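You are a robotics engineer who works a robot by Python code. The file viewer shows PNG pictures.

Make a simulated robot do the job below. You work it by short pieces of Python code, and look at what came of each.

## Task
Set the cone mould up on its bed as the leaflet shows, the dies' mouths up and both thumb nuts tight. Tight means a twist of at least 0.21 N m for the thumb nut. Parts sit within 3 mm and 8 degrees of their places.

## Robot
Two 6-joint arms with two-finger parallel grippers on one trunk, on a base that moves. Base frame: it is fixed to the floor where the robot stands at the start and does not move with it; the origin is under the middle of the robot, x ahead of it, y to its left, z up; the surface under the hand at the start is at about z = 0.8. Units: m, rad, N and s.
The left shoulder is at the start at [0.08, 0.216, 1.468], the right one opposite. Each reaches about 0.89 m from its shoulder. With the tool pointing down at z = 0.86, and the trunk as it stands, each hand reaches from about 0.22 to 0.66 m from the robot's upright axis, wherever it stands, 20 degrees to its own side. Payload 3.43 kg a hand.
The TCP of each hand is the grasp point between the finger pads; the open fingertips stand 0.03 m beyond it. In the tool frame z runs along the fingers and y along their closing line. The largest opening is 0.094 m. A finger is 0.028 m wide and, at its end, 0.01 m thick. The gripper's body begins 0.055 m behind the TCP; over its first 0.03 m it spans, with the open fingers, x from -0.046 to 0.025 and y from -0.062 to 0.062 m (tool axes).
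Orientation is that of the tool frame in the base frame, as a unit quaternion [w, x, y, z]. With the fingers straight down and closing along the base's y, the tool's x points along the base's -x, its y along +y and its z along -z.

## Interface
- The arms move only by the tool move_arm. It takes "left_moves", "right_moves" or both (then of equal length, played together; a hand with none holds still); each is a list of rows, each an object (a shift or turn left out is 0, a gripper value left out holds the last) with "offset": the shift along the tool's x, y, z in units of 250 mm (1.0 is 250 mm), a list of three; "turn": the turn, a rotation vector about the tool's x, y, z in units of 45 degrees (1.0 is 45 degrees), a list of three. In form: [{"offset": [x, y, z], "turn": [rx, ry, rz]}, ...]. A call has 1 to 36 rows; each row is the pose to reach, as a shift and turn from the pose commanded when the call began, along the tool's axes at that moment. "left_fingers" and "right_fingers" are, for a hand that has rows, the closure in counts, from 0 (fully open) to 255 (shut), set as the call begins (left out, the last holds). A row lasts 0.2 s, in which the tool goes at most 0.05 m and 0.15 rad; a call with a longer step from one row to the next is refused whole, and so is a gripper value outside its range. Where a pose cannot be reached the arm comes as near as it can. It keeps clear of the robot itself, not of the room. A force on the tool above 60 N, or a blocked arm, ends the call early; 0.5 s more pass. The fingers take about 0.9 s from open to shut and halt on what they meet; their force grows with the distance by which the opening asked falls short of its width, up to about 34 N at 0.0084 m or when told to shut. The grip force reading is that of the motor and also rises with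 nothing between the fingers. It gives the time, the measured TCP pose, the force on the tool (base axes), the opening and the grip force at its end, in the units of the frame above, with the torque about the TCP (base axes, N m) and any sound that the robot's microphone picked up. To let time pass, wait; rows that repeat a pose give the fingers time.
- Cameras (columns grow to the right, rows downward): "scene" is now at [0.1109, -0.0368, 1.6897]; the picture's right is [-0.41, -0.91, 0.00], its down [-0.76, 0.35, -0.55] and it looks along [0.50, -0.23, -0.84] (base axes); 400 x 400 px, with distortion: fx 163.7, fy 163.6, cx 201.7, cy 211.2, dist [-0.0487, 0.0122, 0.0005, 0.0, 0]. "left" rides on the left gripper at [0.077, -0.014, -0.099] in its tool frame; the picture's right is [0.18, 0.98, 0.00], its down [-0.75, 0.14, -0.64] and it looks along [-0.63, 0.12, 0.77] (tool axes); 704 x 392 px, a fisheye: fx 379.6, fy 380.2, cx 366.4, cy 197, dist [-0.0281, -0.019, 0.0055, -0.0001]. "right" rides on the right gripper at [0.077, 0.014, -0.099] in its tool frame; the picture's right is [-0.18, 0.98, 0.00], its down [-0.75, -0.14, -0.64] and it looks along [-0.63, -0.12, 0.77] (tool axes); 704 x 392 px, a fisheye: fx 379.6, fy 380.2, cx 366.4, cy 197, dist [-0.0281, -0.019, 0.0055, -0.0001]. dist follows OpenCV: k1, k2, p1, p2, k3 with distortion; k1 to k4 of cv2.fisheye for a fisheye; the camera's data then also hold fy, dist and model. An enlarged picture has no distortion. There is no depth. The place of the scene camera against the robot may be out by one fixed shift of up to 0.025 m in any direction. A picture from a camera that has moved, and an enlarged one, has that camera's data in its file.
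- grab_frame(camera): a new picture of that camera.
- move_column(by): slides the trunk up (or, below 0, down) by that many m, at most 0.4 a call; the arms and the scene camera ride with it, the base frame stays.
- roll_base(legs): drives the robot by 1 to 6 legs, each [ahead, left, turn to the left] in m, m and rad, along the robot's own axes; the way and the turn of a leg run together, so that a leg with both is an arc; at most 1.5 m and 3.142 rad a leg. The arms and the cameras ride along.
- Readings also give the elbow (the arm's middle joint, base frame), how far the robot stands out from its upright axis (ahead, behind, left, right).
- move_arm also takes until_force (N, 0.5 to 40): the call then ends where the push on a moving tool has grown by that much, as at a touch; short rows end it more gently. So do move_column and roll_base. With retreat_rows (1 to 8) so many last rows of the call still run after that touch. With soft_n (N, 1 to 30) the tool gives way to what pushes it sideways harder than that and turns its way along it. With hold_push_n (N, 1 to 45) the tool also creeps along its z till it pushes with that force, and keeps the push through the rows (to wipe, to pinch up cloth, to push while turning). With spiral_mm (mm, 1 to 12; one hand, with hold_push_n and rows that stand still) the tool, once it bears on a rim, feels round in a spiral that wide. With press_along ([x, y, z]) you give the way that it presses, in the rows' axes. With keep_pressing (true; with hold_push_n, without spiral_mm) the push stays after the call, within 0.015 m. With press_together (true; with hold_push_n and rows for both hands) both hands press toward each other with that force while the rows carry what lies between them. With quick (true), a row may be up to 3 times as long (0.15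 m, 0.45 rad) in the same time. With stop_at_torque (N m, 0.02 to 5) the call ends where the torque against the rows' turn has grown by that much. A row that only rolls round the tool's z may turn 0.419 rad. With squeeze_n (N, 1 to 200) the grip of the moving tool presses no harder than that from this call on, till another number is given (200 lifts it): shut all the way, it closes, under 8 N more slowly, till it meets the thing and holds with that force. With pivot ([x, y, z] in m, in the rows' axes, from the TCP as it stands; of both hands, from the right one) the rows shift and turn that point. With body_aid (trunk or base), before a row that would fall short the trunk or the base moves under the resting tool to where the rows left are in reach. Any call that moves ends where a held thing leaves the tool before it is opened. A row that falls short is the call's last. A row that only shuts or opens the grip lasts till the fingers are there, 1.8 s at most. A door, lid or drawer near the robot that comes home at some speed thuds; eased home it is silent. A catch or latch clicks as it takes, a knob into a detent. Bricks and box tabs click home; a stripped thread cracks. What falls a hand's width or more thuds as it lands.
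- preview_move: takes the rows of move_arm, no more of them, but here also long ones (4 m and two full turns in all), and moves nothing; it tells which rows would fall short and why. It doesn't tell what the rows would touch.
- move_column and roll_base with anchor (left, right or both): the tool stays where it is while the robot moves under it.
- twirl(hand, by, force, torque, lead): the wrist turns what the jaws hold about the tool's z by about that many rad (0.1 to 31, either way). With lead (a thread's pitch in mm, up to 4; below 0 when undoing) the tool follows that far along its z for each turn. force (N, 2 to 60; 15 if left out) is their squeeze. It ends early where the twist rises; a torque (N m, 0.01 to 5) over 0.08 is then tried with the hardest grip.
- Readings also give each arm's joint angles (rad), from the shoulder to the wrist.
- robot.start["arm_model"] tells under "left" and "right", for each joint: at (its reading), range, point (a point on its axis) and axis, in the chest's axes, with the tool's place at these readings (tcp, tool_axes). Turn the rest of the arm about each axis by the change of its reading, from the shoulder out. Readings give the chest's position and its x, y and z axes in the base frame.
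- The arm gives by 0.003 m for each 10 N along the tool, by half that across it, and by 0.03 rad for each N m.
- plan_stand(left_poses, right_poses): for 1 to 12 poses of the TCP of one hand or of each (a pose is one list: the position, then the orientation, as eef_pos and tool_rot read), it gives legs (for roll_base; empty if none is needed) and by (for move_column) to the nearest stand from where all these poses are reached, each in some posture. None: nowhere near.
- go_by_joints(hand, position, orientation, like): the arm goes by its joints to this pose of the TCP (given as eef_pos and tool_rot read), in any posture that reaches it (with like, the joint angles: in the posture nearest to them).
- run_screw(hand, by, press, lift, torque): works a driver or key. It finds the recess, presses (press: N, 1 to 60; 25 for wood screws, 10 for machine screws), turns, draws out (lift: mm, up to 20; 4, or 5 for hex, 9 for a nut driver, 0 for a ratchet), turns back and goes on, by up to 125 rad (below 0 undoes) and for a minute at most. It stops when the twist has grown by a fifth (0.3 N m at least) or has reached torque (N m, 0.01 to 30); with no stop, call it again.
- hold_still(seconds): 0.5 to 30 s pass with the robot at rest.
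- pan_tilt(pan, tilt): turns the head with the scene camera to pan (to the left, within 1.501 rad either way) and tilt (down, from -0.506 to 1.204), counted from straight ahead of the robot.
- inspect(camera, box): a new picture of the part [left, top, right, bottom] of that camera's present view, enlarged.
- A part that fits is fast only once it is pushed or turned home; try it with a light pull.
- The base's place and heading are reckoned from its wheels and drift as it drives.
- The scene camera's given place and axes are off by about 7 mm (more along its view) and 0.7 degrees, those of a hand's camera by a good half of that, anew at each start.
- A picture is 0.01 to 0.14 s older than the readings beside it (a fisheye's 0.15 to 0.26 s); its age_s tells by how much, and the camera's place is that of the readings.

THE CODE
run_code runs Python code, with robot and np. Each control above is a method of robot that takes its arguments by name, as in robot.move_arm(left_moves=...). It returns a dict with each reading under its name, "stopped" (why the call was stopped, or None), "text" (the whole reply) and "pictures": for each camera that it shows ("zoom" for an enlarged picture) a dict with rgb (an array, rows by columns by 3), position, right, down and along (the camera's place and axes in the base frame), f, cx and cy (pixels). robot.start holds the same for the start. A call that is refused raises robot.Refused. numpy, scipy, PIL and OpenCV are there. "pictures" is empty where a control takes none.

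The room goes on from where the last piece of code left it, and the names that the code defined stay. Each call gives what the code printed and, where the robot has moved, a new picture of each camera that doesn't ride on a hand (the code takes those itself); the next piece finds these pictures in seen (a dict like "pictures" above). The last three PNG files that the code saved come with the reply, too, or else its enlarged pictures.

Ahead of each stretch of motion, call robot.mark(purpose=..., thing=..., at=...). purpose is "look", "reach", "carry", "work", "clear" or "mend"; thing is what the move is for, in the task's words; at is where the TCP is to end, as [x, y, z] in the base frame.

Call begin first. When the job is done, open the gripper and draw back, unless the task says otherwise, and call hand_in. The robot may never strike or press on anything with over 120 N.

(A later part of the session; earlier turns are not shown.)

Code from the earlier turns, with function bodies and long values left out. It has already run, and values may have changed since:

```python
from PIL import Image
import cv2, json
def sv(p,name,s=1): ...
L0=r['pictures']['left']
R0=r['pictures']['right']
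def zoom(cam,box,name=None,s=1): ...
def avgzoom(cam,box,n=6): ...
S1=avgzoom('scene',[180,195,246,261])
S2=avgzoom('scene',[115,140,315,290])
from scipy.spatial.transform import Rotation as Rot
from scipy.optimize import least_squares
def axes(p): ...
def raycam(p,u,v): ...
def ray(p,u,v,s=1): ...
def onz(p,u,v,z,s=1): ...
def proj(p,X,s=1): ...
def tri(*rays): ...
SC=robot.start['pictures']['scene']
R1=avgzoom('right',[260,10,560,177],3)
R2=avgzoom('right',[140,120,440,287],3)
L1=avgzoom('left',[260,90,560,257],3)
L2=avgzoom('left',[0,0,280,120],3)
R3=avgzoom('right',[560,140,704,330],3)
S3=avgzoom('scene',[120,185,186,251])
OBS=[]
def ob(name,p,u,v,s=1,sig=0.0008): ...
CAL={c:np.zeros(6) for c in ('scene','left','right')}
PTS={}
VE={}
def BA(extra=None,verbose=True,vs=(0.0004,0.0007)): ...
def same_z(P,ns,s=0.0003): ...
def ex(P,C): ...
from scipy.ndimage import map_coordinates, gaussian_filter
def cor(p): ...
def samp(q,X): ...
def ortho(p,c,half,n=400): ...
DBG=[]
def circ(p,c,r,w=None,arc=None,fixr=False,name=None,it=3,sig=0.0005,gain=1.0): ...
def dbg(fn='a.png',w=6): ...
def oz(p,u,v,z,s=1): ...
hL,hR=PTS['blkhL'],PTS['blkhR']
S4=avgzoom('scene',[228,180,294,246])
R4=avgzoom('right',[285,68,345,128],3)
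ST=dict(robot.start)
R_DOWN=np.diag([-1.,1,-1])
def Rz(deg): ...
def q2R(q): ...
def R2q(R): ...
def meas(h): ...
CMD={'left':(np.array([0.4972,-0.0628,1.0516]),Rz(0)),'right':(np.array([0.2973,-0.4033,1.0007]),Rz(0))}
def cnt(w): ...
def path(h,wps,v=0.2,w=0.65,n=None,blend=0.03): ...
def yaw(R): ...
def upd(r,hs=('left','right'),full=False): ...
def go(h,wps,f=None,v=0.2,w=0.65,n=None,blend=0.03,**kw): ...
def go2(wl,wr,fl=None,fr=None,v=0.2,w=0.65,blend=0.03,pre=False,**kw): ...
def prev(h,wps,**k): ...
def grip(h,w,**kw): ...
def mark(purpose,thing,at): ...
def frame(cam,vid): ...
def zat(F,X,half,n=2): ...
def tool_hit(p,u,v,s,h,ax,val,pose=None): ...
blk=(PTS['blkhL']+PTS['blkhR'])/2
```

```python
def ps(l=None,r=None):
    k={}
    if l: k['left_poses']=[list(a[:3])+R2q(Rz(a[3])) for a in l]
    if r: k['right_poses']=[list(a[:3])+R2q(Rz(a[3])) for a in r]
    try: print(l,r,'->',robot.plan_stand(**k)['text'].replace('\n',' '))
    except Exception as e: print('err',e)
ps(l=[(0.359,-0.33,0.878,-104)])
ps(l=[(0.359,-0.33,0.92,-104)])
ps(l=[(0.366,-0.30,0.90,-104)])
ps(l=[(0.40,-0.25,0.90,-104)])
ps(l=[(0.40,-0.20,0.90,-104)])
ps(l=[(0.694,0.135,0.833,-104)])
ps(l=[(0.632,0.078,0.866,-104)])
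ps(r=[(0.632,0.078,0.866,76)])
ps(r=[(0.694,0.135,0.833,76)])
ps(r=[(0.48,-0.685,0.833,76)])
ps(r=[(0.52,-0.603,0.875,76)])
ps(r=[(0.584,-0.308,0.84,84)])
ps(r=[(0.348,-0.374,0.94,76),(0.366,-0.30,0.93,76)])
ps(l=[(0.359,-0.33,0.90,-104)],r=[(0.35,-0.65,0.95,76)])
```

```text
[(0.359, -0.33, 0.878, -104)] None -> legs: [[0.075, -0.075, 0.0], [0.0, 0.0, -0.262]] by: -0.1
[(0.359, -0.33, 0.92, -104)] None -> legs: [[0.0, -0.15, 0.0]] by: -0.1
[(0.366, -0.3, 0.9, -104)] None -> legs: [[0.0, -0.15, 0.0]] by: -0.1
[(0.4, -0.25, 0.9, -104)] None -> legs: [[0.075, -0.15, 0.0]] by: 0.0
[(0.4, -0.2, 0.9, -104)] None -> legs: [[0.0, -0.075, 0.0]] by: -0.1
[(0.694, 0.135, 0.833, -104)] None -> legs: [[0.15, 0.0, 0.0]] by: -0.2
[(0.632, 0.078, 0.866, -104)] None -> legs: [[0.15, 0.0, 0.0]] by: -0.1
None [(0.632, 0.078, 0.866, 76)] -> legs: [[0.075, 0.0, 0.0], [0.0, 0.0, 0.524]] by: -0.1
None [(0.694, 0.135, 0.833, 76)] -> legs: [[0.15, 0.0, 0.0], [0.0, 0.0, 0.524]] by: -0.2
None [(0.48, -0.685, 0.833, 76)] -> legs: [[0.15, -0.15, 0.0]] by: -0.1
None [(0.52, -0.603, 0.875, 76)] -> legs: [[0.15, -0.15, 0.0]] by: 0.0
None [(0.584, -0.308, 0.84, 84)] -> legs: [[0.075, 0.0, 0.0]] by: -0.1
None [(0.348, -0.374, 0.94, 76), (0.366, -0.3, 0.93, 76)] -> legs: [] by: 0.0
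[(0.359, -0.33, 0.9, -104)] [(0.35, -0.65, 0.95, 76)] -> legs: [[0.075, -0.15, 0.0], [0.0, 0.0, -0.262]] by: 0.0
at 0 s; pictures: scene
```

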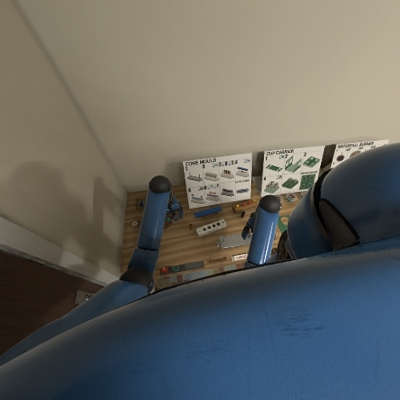

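```python
def tst(h,x,y,z,yw,dz=0,base=(0,0,0),other=None):
    c,s=np.cos(np.radians(base[2])),np.sin(np.radians(base[2])); dx,dy=x-base[0],y-base[1]
    P_=[c*dx+s*dy,-s*dx+c*dy,z+dz]; o='right' if h=='left' else 'left'
    op=other or ([0.35,-0.62,1.15] if o=='right' else [0.45,0.3,1.1])
    def row(hh,P_,R):
        p0,R0_=CMD[hh]; return dict(offset=(R0_.T@(np.array(P_)-p0)/0.25).tolist(),turn=(Rot.from_matrix(R0_.T@R).as_rotvec()/(np.pi/4)).tolist())
    t=robot.preview_move(**{h+'_moves':[row(h,*CMD[h]),row(h,P_,Rz(yw-base[2]))],o+'_moves':[row(o,op,CMD[o][1])]*2})['text']
    print(h,(x,y,z,yw),dz,base,t[:150])
for dz in (0.1,0.17,0.25):
    tst('left',0.359,-0.33,0.878,-104,dz); tst('left',0.366,-0.30,0.90,-104,dz); tst('left',0.694,0.135,0.833,-104,dz); tst('left',0.632,0.078,0.866,-104,dz)
    tst('right',0.48,-0.685,0.833,76,dz); tst('right',0.632,0.078,0.866,76,dz)
for dz in (0,0.05,0.08):
    tst('right',0.584,-0.308,0.84,84,dz); tst('right',0.52,-0.603,0.875,84,dz); tst('right',0.366,-0.30,0.93,76,dz)
```

```text
left (0.359, -0.33, 0.878, -104) 0.1 (0, 0, 0) left hand would fall short: row 2 (row 2: the arm would meet the robot's body; short by 0.076 m and 0.454 rad; no clear posture reaches the last pose 
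left (0.366, -0.3, 0.9, -104) 0.1 (0, 0, 0) left hand would fall short: row 2 (row 2: the arm would meet the robot's body; short by 0.049 m and 0.332 rad; no clear posture reaches the last pose 
left (0.694, 0.135, 0.833, -104) 0.1 (0, 0, 0) left hand would fall short: row 2 (row 2: the arm is stretched; short by 0.025 m and 0.14 rad; the last pose is in reach with the trunk moved by -0.05
left (0.632, 0.078, 0.866, -104) 0.1 (0, 0, 0) right hand would fall short: row 1, 2 (row 1: joint 5 at its end (1 is at the shoulder); short by 0.264 m and 0.0 rad; no clear posture reaches the la
right (0.48, -0.685, 0.833, 76) 0.1 (0, 0, 0) left hand would fall short: row 1, 2 (row 1: joint 5 at its end (1 is at the shoulder); short by 0.351 m and 0.0 rad; no clear posture reaches the las
right (0.632, 0.078, 0.866, 76) 0.1 (0, 0, 0) left hand would fall short: row 1, 2 (row 1: joint 5 at its end (1 is at the shoulder); short by 0.351 m and 0.0 rad; no clear posture reaches the las
left (0.359, -0.33, 0.878, -104) 0.17 (0, 0, 0) left hand would fall short: row 2 (row 2: the arm would meet the robot's body; short by 0.074 m and 0.454 rad; no clear posture reaches the last pose 
left (0.366, -0.3, 0.9, -104) 0.17 (0, 0, 0) left hand would fall short: row 2 (row 2: the arm would meet the robot's body; short by 0.049 m and 0.332 rad; no clear posture reaches the last pose 
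left (0.694, 0.135, 0.833, -104) 0.17 (0, 0, 0) right hand would fall short: row 1, 2 (row 1: joint 5 at its end (1 is at the shoulder); short by 0.264 m and 0.0 rad; no clear posture reaches the la
left (0.632, 0.078, 0.866, -104) 0.17 (0, 0, 0) right hand would fall short: row 1, 2 (row 1: joint 5 at its end (1 is at the shoulder); short by 0.264 m and 0.0 rad; no clear posture reaches the la
right (0.48, -0.685, 0.833, 76) 0.17 (0, 0, 0) left hand would fall short: row 1, 2 (row 1: joint 5 at its end (1 is at the shoulder); short by 0.351 m and 0.0 rad; no clear posture reaches the las
right (0.632, 0.078, 0.866, 76) 0.17 (0, 0, 0) left hand would fall short: row 1, 2 (row 1: joint 5 at its end (1 is at the shoulder); short by 0.351 m and 0.0 rad; no clear posture reaches the las
left (0.359, -0.33, 0.878, -104) 0.25 (0, 0, 0) left hand would fall short: row 2 (row 2: the arm would meet the robot's body; short by 0.076 m and 0.454 rad; no clear posture reaches the last pose 
left (0.366, -0.3, 0.9, -104) 0.25 (0, 0, 0) left hand would fall short: row 2 (row 2: joint 5 at its end (1 is at the shoulder); short by 0.251 m and 1.588 rad; no clear posture reaches the last
left (0.694, 0.135, 0.833, -104) 0.25 (0, 0, 0) right hand would fall short: row 1, 2 (row 1: joint 5 at its end (1 is at the shoulder); short by 0.264 m and 0.0 rad; no clear posture reaches the la
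left (0.632, 0.078, 0.866, -104) 0.25 (0, 0, 0) left hand would fall short: row 2 (row 2: joint 5 at its end (1 is at the shoulder); short by 0.126 m and 1.117 rad; another posture of the arm reache
right (0.48, -0.685, 0.833, 76) 0.25 (0, 0, 0) left hand would fall short: row 1, 2 (row 1: joint 5 at its end (1 is at the shoulder); short by 0.351 m and 0.0 rad; no clear posture reaches the las
right (0.632, 0.078, 0.866, 76) 0.25 (0, 0, 0) left hand would fall short: row 1, 2 (row 1: joint 5 at its end (1 is at the shoulder); short by 0.351 m and 0.0 rad; no clear posture reaches the las
right (0.584, -0.308, 0.84, 84) 0 (0, 0, 0) left hand would fall short: row 1, 2 (row 1: joint 5 at its end (1 is at the shoulder); short by 0.351 m and 0.0 rad; no clear posture reaches the las
right (0.52, -0.603, 0.875, 84) 0 (0, 0, 0) left hand would fall short: row 1, 2 (row 1: joint 5 at its end (1 is at the shoulder); short by 0.351 m and 0.0 rad; no clear posture reaches the las
right (0.366, -0.3, 0.93, 76) 0 (0, 0, 0) left hand would fall short: row 1, 2 (row 1: joint 5 at its end (1 is at the shoulder); short by 0.351 m and 0.0 rad; no clear posture reaches the las
right (0.584, -0.308, 0.84, 84) 0.05 (0, 0, 0) left hand would fall short: row 1, 2 (row 1: joint 5 at its end (1 is at the shoulder); short by 0.351 m and 0.0 rad; no clear posture reaches the las
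right (0.52, -0.603, 0.875, 84) 0.05 (0, 0, 0) left hand would fall short: row 1, 2 (row 1: joint 5 at its end (1 is at the shoulder); short by 0.351 m and 0.0 rad; no clear posture reaches the las
right (0.366, -0.3, 0.93, 76) 0.05 (0, 0, 0) left hand would fall short: row 1, 2 (row 1: joint 5 at its end (1 is at the shoulder); short by 0.351 m and 0.0 rad; no clear posture reaches the las
right (0.584, -0.308, 0.84, 84) 0.08 (0, 0, 0) left hand would fall short: row 1, 2 (row 1: joint 5 at its end (1 is at the shoulder); short by 0.351 m and 0.0 rad; no clear posture reaches the las
right (0.52, -0.603, 0.875, 84) 0.08 (0, 0, 0) left hand would fall short: row 1, 2 (row 1: joint 5 at its end (1 is at the shoulder); short by 0.351 m and 0.0 rad; no clear posture reaches the las
right (0.366, -0.3, 0.93, 76) 0.08 (0, 0, 0) left hand would fall short: row 1, 2 (row 1: joint 5 at its end (1 is at the shoulder); short by 0.351 m and 0.0 rad; no clear posture reaches the las
at 0 s; pictures: scene
```

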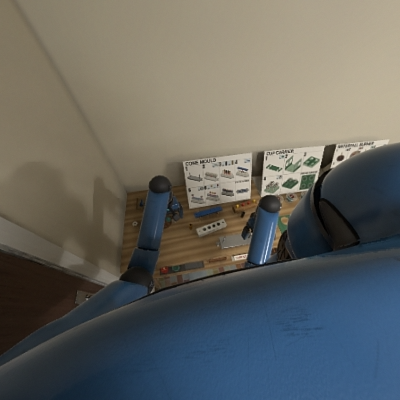

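```python
B=(-0.024,-0.097,-10)
oR=[0.30,-0.50,0.99]; oL=[0.50,0.25,1.0]
for a in [(0.359,-0.33,0.878,-104),(0.359,-0.33,0.95,-104),(0.348,-0.374,0.93,-104),(0.366,-0.30,0.93,-104),(0.632,0.078,0.866,-104),(0.632,0.078,0.97,-104)]: tst('left',*a,0.055,B,oR)
for a in [(0.584,-0.308,0.84,84),(0.52,-0.603,0.875,84),(0.366,-0.30,0.94,76),(0.337,-0.417,0.945,76),(0.528,-0.167,0.866,76),(0.48,-0.685,0.833,76)]: tst('right',*a,0.055,B,oL)
for dz in (0.11,0.13): tst('left',0.694,0.135,0.833,-104,dz,B,oR); tst('right',0.48,-0.685,0.833,76,dz,B,oL)
```

```text
left (0.359, -0.33, 0.878, -104) 0.055 (-0.024, -0.097, -10) every row is in reach
left (0.359, -0.33, 0.95, -104) 0.055 (-0.024, -0.097, -10) every row is in reach
left (0.348, -0.374, 0.93, -104) 0.055 (-0.024, -0.097, -10) every row is in reach
left (0.366, -0.3, 0.93, -104) 0.055 (-0.024, -0.097, -10) every row is in reach
left (0.632, 0.078, 0.866, -104) 0.055 (-0.024, -0.097, -10) every row is in reach
left (0.632, 0.078, 0.97, -104) 0.055 (-0.024, -0.097, -10) every row is in reach
right (0.584, -0.308, 0.84, 84) 0.055 (-0.024, -0.097, -10) every row is in reach
right (0.52, -0.603, 0.875, 84) 0.055 (-0.024, -0.097, -10) every row is in reach
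right (0.366, -0.3, 0.94, 76) 0.055 (-0.024, -0.097, -10) every row is in reach
right (0.337, -0.417, 0.945, 76) 0.055 (-0.024, -0.097, -10) every row is in reach
right (0.528, -0.167, 0.866, 76) 0.055 (-0.024, -0.097, -10) every row is in reach
right (0.48, -0.685, 0.833, 76) 0.055 (-0.024, -0.097, -10) right hand would fall short: row 2 (row 2: the arm is stretched; short by 0.011 m and 0.052 rad; the last pose is in reach with the trunk moved by -0.
left (0.694, 0.135, 0.833, -104) 0.11 (-0.024, -0.097, -10) every row is in reach
right (0.48, -0.685, 0.833, 76) 0.11 (-0.024, -0.097, -10) every row is in reach
left (0.694, 0.135, 0.833, -104) 0.13 (-0.024, -0.097, -10) every row is in reach
right (0.48, -0.685, 0.833, 76) 0.13 (-0.024, -0.097, -10) every row is in reach
at 0 s; pictures: scene
```

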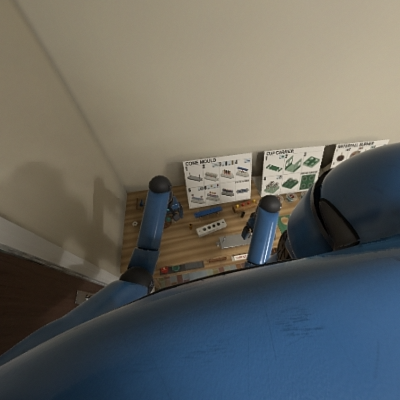

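```python
mark('reach','mould block',[0.198,-0.545,0.95])
r=upd(robot.roll_base(legs=[[-0.015,-0.099,-0.175]]),full=True)
FL1=frame('left','l1'); FR1=frame('right','r1')
r=upd(robot.move_column(by=-0.052),full=True)
FL2=frame('left','l2'); FR2=frame('right','r2'); FS2=frame('scene','s2')
sv(FL2,'a.png',1.5); sv(FR2,'b.png',1.5)
p=zat(FS2,[0.5,-0.3,0.82],90); sv(p,'c.png',2.5)
```

```text
t: 1.9
left_eef_pos: [0.454, -0.2489, 1.0504]
left_tool_rot: [-0.001, 0.089, 0.996, 0.0]
left_contact_force: [0.3, -0.1, -1.0]
left_torque: [0.01, 0.02, 0.02]
left_opening: 0.094
left_grip_force: 0.1
left_joint angles: [-0.588, 0.468, 0.0, 1.52, 0.0, -1.988, 0.588]
left_elbow: [0.2348, -0.0375, 1.1624]
right_eef_pos: [0.1962, -0.5494, 0.9995]
right_tool_rot: [-0.001, 0.088, 0.996, 0.0]
right_contact_force: [-0.1, 0.2, -0.2]
right_torque: [-0.01, 0.0, 0.0]
right_opening: 0.0938
right_grip_force: 0.2
right_joint angles: [0.71, -0.147, 0.0, 2.154, 0.0, -2.007, -0.712]
right_elbow: [0.0078, -0.3145, 1.1047]
trunk travel left (down, up): [-0.799, 0.041]
robot x, y, heading: [-0.0247, -0.1007, -0.179]
stands out: [0.551, 0.362, 0.361, 0.466]
chest position: [-0.025, -0.1007, 1.4682]
chest axes: [[0.9843, -0.1765, 0.0003], [0.1765, 0.9843, 0.001], [-0.0005, -0.001, 1.0]]
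head pan, tilt: [-0.426, 0.99]
t: 3.1
left_eef_pos: [0.4545, -0.2491, 1.0008]
left_tool_rot: [-0.001, 0.089, 0.996, 0.0]
left_contact_force: [-1.3, 1.0, 1.0]
left_torque: [-0.03, -0.02, -0.04]
left_opening: 0.094
left_grip_force: 0.1
left_joint angles: [-0.588, 0.468, 0.0, 1.52, 0.0, -1.988, 0.588]
left_elbow: [0.2357, -0.0377, 1.1092]
right_eef_pos: [0.1971, -0.5486, 0.9484]
right_tool_rot: [-0.001, 0.088, 0.996, -0.001]
right_contact_force: [-0.4, 0.5, 0.9]
right_torque: [-0.02, -0.01, 0.0]
right_opening: 0.0938
right_grip_force: 0.0
right_joint angles: [0.712, -0.145, 0.0, 2.152, 0.0, -2.005, -0.712]
right_elbow: [0.0088, -0.3115, 1.056]
trunk travel left (down, up): [-0.747, 0.093]
robot x, y, heading: [-0.0246, -0.1003, -0.177]
stands out: [0.551, 0.362, 0.361, 0.466]
chest position: [-0.0238, -0.0991, 1.4156]
chest axes: [[0.9844, -0.1762, 0.0001], [0.1762, 0.9844, 0.0003], [-0.0001, -0.0003, 1.0]]
head pan, tilt: [-0.426, 0.988]
at 3 s; pictures: scene, a.png, b.png, c.png
```

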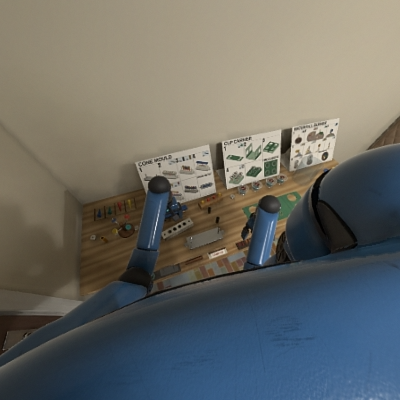

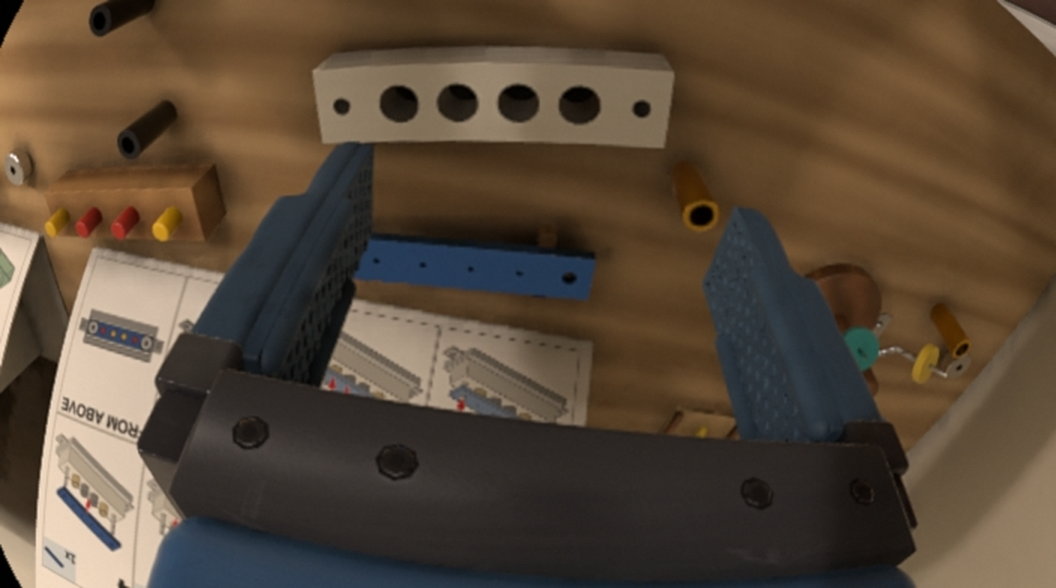

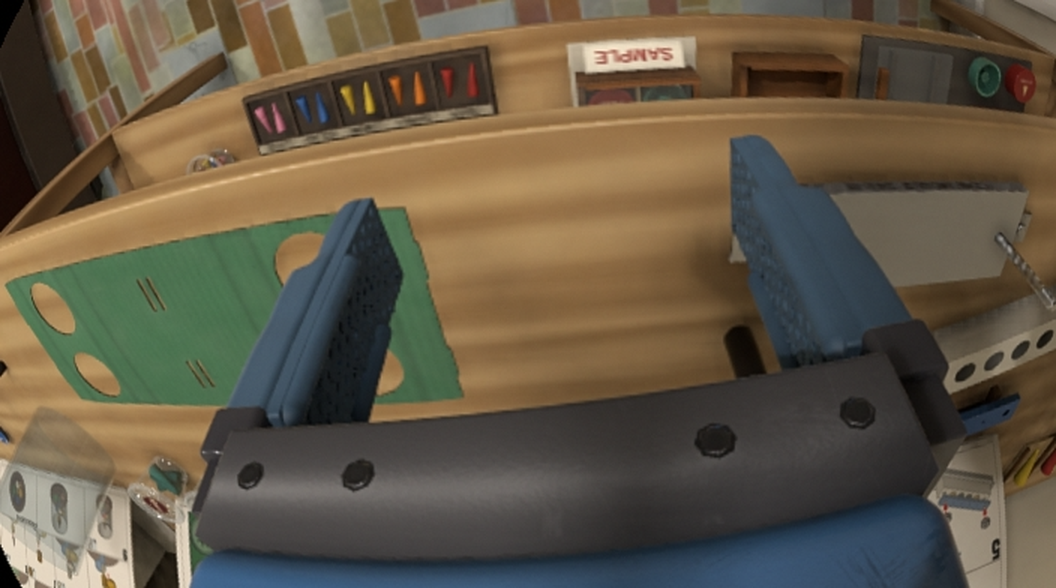

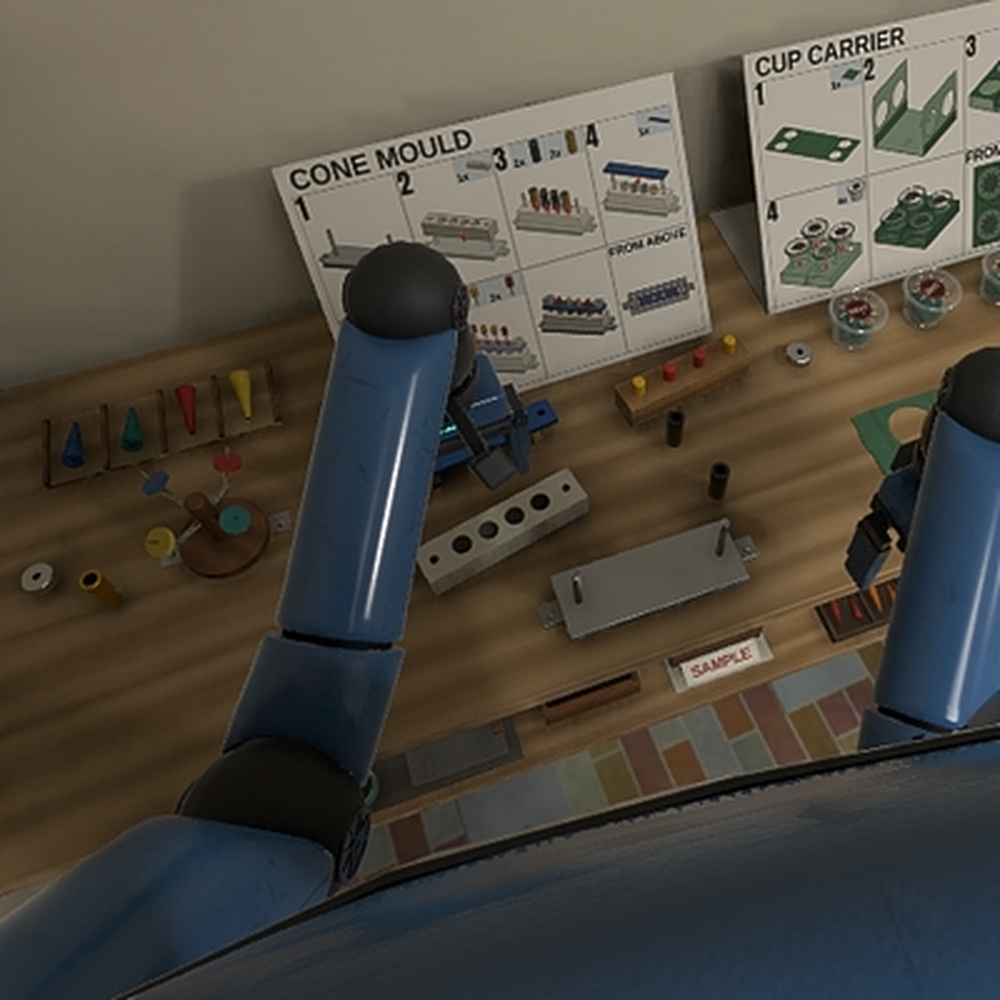

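```python
for p in (L0,FL1,FL2,R0,FR1,FR2,SC,FS2): print(p['vid'],p['position'],p['right'],p['along'])
def multi(F,items,half,gain=1.0,n=2):
    for it_ in items:
        nm,r=it_[:2]; X=it_[2] if len(it_)>2 and it_[2] is not None else PTS[nm]; k=it_[3] if len(it_)>3 else {}
        try: circ(zat(F,X,half,n) if half else F,X,r,name=nm,gain=gain,**k)
        except Exception as e: print(nm,'fail',str(e)[:80])
BH=[('blkhL',0.0046),('blkh1',0.0102),('blkh2',0.0102),('blkh3',0.0102),('blkh4',0.0102),('blkhR',0.0046)]
S5=zat(FS2,[0.41,-0.37,0.83],34,4); sv(S5,'b.png',2.5)
L3=zat(FL2,blk,135); sv(L3,'c.png',2)
for nm,r in BH: circ(L3,PTS[nm],r,w=0.0035,name=nm,it=5)
for nm,r in BH: circ(S5,PTS[nm],r,w=0.0035,name=nm,it=5)
for nm,r in BH: circ(FL1,PTS[nm],r,w=0.0035,name=nm,it=5,sig=0.001)
dbg()
```

```text
l0 [ 0.4197 -0.0776  1.151 ] [-0.1831  0.9831 -0.0006] [ 0.6311  0.1172 -0.7668]
l1 [ 0.3752 -0.2514  1.151 ] [-0.0078  1.      0.0015] [ 0.6409  0.0061 -0.7676]
l2 [ 0.3747 -0.2487  1.0985] [-0.0093  1.      0.0011] [ 0.6425  0.0068 -0.7662]
r0 [ 0.221  -0.3889  1.0995] [ 0.1843  0.9829 -0.0014] [ 0.6299 -0.1192 -0.7675]
r1 [ 0.1237 -0.5218  1.0984] [0.3526 0.9358 0.0005] [ 0.6025 -0.2266 -0.7653]
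r2 [ 0.1242 -0.5217  1.0475] [ 0.3525  0.9358 -0.0014] [ 0.601  -0.2274 -0.7662]
s0 [ 0.1109 -0.0368  1.6897] [-0.4137 -0.9104  0.    ] [ 0.5004 -0.2274 -0.8354]
s2 [ 0.0781 -0.1547  1.6383] [-0.5676 -0.8233 -0.0003] [ 0.4527 -0.3118 -0.8354]
blkhL l2 [ 0.4755 -0.2034  0.8339] dia 9.36 mad 0.019
Traceback (most recent call last):
  File "code13", line 11, in <module>
    for nm,r in BH: circ(L3,PTS[nm],r,w=0.0035,name=nm,it=5)
                            ~~~^^^^
KeyError: 'blkh1'
at 3 s; pictures: b.png, c.png
```

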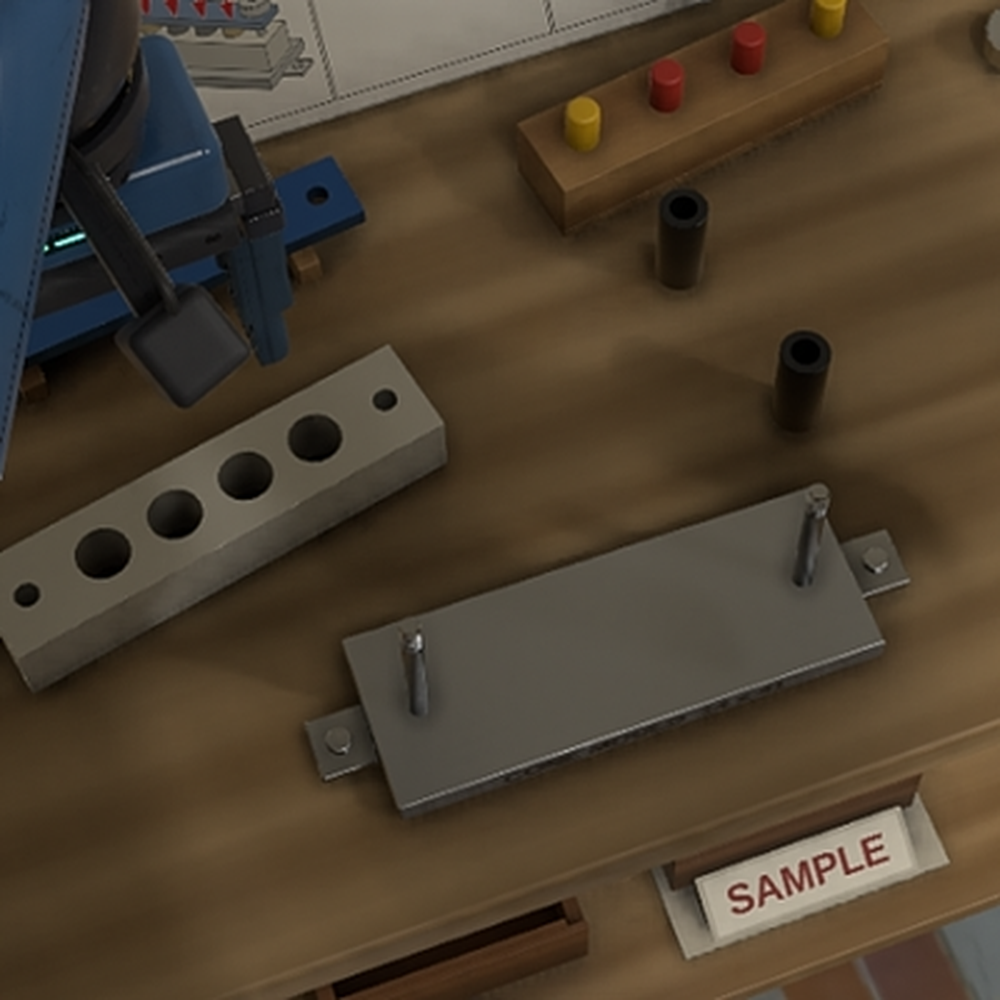

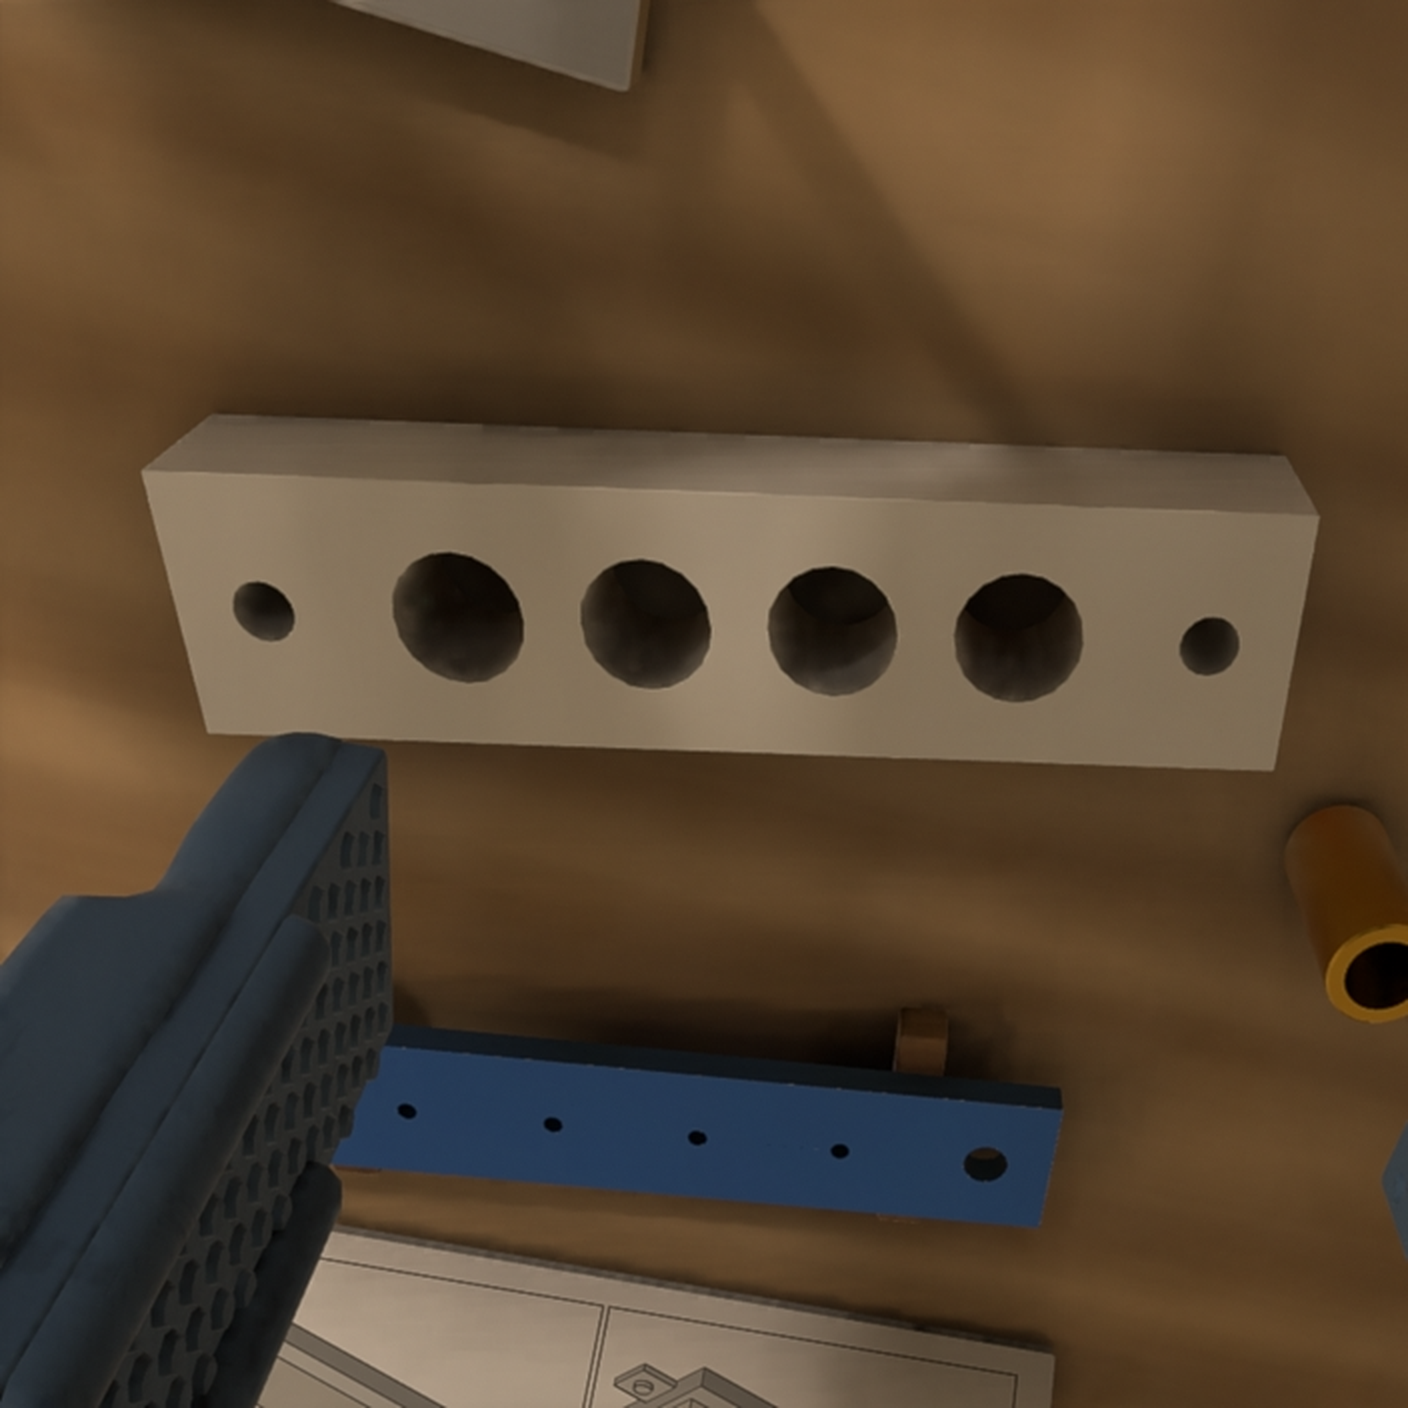

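```python
from scipy.sparse import lil_matrix
OLD={'s0','l0','r0'}
def BA(extra=None,verbose=True,vs=(0.0008,0.0012)):
    from collections import Counter
    cn=Counter(o['n'] for o in OBS)
    names=sorted(n for n in cn if cn[n]>1); ob_=[o for o in OBS if cn[o['n']]>1]
    vids=sorted({o['vid'] for o in ob_}); cams=['scene','left','right']
    X0=[PTS[n] if n in PTS else tri(*[(o['o'],o['R']@o['d']) for o in ob_ if o['n']==n])[0] for n in names]
    x0=np.r_[np.concatenate([CAL[c] for c in cams]),np.concatenate([VE.get(v,np.zeros(6)) for v in vids]),np.ravel(X0),np.zeros(3)]
    ci=np.array([cams.index(o['cam']) for o in ob_]); vi=np.array([vids.index(o['vid']) for o in ob_]); pi=np.array([names.index(o['n']) for o in ob_])
    O=np.array([o['o'] for o in ob_]); RR=np.array([o['R'] for o in ob_]); D=np.array([o['d'] for o in ob_]); SG=np.array([o['sig'] for o in ob_])
    nv=len(vids); old=np.array([v in OLD for v in vids],float)[:,None]; VO=np.array([O[vi==i][0] for i in range(nv)])
    def res(x,full=False):
        C=x[:18].reshape(3,6); V=x[18:18+6*nv].reshape(-1,6); X=x[18+6*nv:-3].reshape(-1,3); b=x[-3:]
        o=O+np.einsum('nij,nj->ni',RR,C[ci,:3])+V[vi,:3]
        d=Rot.from_rotvec(V[vi,3:]).apply(np.einsum('nij,nj->ni',RR,Rot.from_rotvec(C[ci,3:]).apply(D)))
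        w=X[pi]-o; L=np.linalg.norm(w,axis=1); e=np.cross(w/L[:,None],d)
        if full: return np.linalg.norm(e,axis=1)*L
        Vb=V-old*np.c_[b[0]-b[2]*VO[:,1],b[1]+b[2]*VO[:,0],np.zeros((nv,3)),np.full(nv,b[2])]
        r=[(e/SG[:,None]).ravel(),C[0,:3]/0.015,C[0,3:]/0.008,C[1:,:3].ravel()/0.0025,C[1:,3:].ravel()/0.0045,Vb[:,:3].ravel()/vs[0],Vb[:,3:].ravel()/vs[1],b/[0.004,0.004,0.008]]
        if extra: r.append(np.array(extra(dict(zip(names,X)),dict(zip(cams,C)))))
        return np.concatenate(r)
    x=x0.copy()
    for it in range(12):
        f=res(x); J=np.stack([(res(x+1e-6*e)-f)/1e-6 for e in np.eye(len(x))],1)
        w=1/np.sqrt(1+(f/2)**2); H=J.T@(J*w[:,None]); dx=-np.linalg.solve(H+np.eye(len(x))*1.0,J.T@(w*f)); x+=dx
        if abs(dx).max()<2e-5: break
    cov=np.sqrt(np.diag(np.linalg.inv(H+np.eye(len(x)))))
    for i,c in enumerate(cams):
        CAL[c]=x[6*i:6*i+6].copy(); print(c,CAL[c],'+-',cov[6*i:6*i+6])
    for i,v in enumerate(vids): VE[v]=x[18+6*i:24+6*i].copy()
    e=res(x,True)
    for i,n in enumerate(names):
        PTS[n]=x[18+6*nv+3*i:][:3].copy()
        if verbose is True or (verbose and any(n.startswith(k) for k in verbose)): print(n,PTS[n],cov[18+6*nv+3*i:][:3],np.round(e[pi==i]*1000,2))
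    print('chi2',(res(x)**2).sum().round(1),'obs',len(ob_))
for i in range(4): PTS['blkh%d'%(i+1)]=(hL+hR)/2+(hR-hL)/0.1516*0.03*(i-1.5); PTS['barh%d'%(i+1)]=(PTS['barhL']+PTS['barhR'])/2+(PTS['barhR']-PTS['barhL'])/0.1516*0.03*(i-1.5)
PTS['black1']=np.array([0.3916,-0.4919,0.85]); PTS['studR']=np.array([0.3302,-0.4467,0.8823]); PTS['brass2']=np.array([0.6321,0.0781,0.85]); PTS['nutL']=np.array([0.694,0.1353,0.815])
DBG.clear()
for nm,r in BH: circ(L3,PTS[nm],r,w=0.0035,name=nm,it=5)
for nm,r in BH: circ(S5,PTS[nm],r,w=0.0035,name=nm,it=5)
for nm,r in BH: circ(FL1,PTS[nm],r,w=0.0035,name=nm,it=5,sig=0.001)
for nm,(u,v) in dict(barhL=(985,1164),barh1=(840,1151),barh2=(697,1138),barh3=(553,1125),barh4=(407,1111)).items():
    circ(L3,oz(L3,u,v,0.8227,2),0.0045 if nm=='barhL' else 0.0018,w=0.001,name=nm)
circ(S5,oz(S5,684,207,0.85,2.5),0.0055,w=0.0015,name='black2'); circ(S5,oz(S5,805,351,0.85,2.5),0.0055,w=0.0015,name='black1')
for i,(u,v) in enumerate([(582,110),(666,72),(749,36)]): circ(S5,oz(S5,u,v,0.8552,2.5),0.006,w=0.0012,name='pin%d'%(i+1))
for n,l in dict(bedFL=[(S5,401,807,2.5)],bedBL=[(S5,342,640,2.5),(L3,628,91,2)],bedFR=[(S5,886,643,2.5),(R1,188,534,2)],bedBR=[(R4,380,735,1.5)],boltL=[(S5,337,739,2.5)],boltR=[(S5,875.5,558,2.5),(R4,204,281,1.5)],
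   blkFR=[(L3,142,470,2),(S5,445,420,2.5)],blkBR=[(L3,208,733,2),(S5,389,344,2.5)],blkFL=[(L3,1319,517,2)],blkBL=[(L3,1274,771,2)],blkFRb=[(L3,213,414,2),(S5,447,460,2.5)],blkFLb=[(L3,1286,456,2),(S5,36,692,2.5)],
   studR=[(S5,819,492,2.5)]).items():
    for a in l: ob(n,*a)
S6=zat(FS2,[0.66,0.08,0.83],20,4); S7=zat(FS2,[0.49,-0.65,0.83],20,4)
multi(FS2,[('nutL',0.004,None,dict(w=0.003,it=5)),('brass2',0.0066,None,dict(w=0.003,it=5))],16)
dbg()
Image.fromarray(np.hstack([S6['rgb'],S7['rgb']]).astype(np.uint8)).resize((1600,800),Image.LANCZOS).save('b.png')
R5=zat(FR2,[0.37,-0.33,0.84],80); sv(R5,'c.png',2)
```

```text
blkhL l2 [ 0.4755 -0.2034  0.8339] dia 9.36 mad 0.019
blkh1 l2 [ 0.4747 -0.2342  0.8339] dia 20.58 mad 0.034
blkh2 l2 [ 0.4739 -0.264   0.8339] dia 20.60 mad 0.033
blkh3 l2 [ 0.4731 -0.2939  0.8339] dia 20.58 mad 0.029
blkh4 l2 [ 0.4723 -0.3237  0.8339] dia 20.57 mad 0.034
blkhR l2 [ 0.4715 -0.3545  0.8339] dia 9.33 mad 0.049
blkhL s2 [ 0.4769 -0.2008  0.8339] dia 8.88 mad 0.051
blkh1 s2 [ 0.4761 -0.2319  0.8339] dia 20.22 mad 0.060
blkh2 s2 [ 0.4753 -0.2618  0.8339] dia 20.29 mad 0.049
blkh3 s2 [ 0.4742 -0.2917  0.8339] dia 20.12 mad 0.083
blkh4 s2 [ 0.4734 -0.3216  0.8339] dia 20.14 mad 0.051
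blkhR s2 [ 0.4724 -0.3525  0.8339] dia 8.90 mad 0.052
blkhL l1 [ 0.4752 -0.2054  0.8339] dia 8.06 mad 0.114
blkh1 l1 [ 0.4748 -0.2362  0.8339] dia 19.34 mad 0.111
blkh2 l1 [ 0.4739 -0.266   0.8339] dia 19.29 mad 0.139
blkh3 l1 [ 0.473  -0.2961  0.8339] dia 19.21 mad 0.126
blkh4 l1 [ 0.472  -0.326   0.8339] dia 19.44 mad 0.175
blkhR l1 [ 0.4711 -0.3565  0.8339] dia 7.96 mad 0.096
barhL l2 [ 0.5908 -0.2356  0.8227] dia 8.94 mad 0.033
barh1 l2 [ 0.5876 -0.2662  0.8227] dia 3.42 mad 0.018
barh2 l2 [ 0.5845 -0.2958  0.8227] dia 3.41 mad 0.052
barh3 l2 [ 0.5814 -0.3254  0.8227] dia 3.42 mad 0.032
barh4 l2 [ 0.5782 -0.355   0.8227] dia 3.42 mad 0.032
black2 s2 [ 0.4712 -0.4931  0.85  ] dia 10.74 mad 0.056
black1 s2 [ 0.3911 -0.4925  0.85  ] dia 10.89 mad 0.072
pin1 s2 [ 0.5303 -0.4852  0.8552] dia 13.65 mad 0.114
pin2 s2 [ 0.5265 -0.5249  0.8552] dia 12.95 mad 0.158
pin3 s2 [ 0.5234 -0.5647  0.8552] dia 12.72 mad 0.156
nutL s2 [0.6958 0.136  0.815 ] dia 8.17 mad 0.067
brass2 s2 [0.6329 0.0792 0.85  ] dia 11.47 mad 0.232
at 3 s; pictures: a.png, b.png, c.png
```

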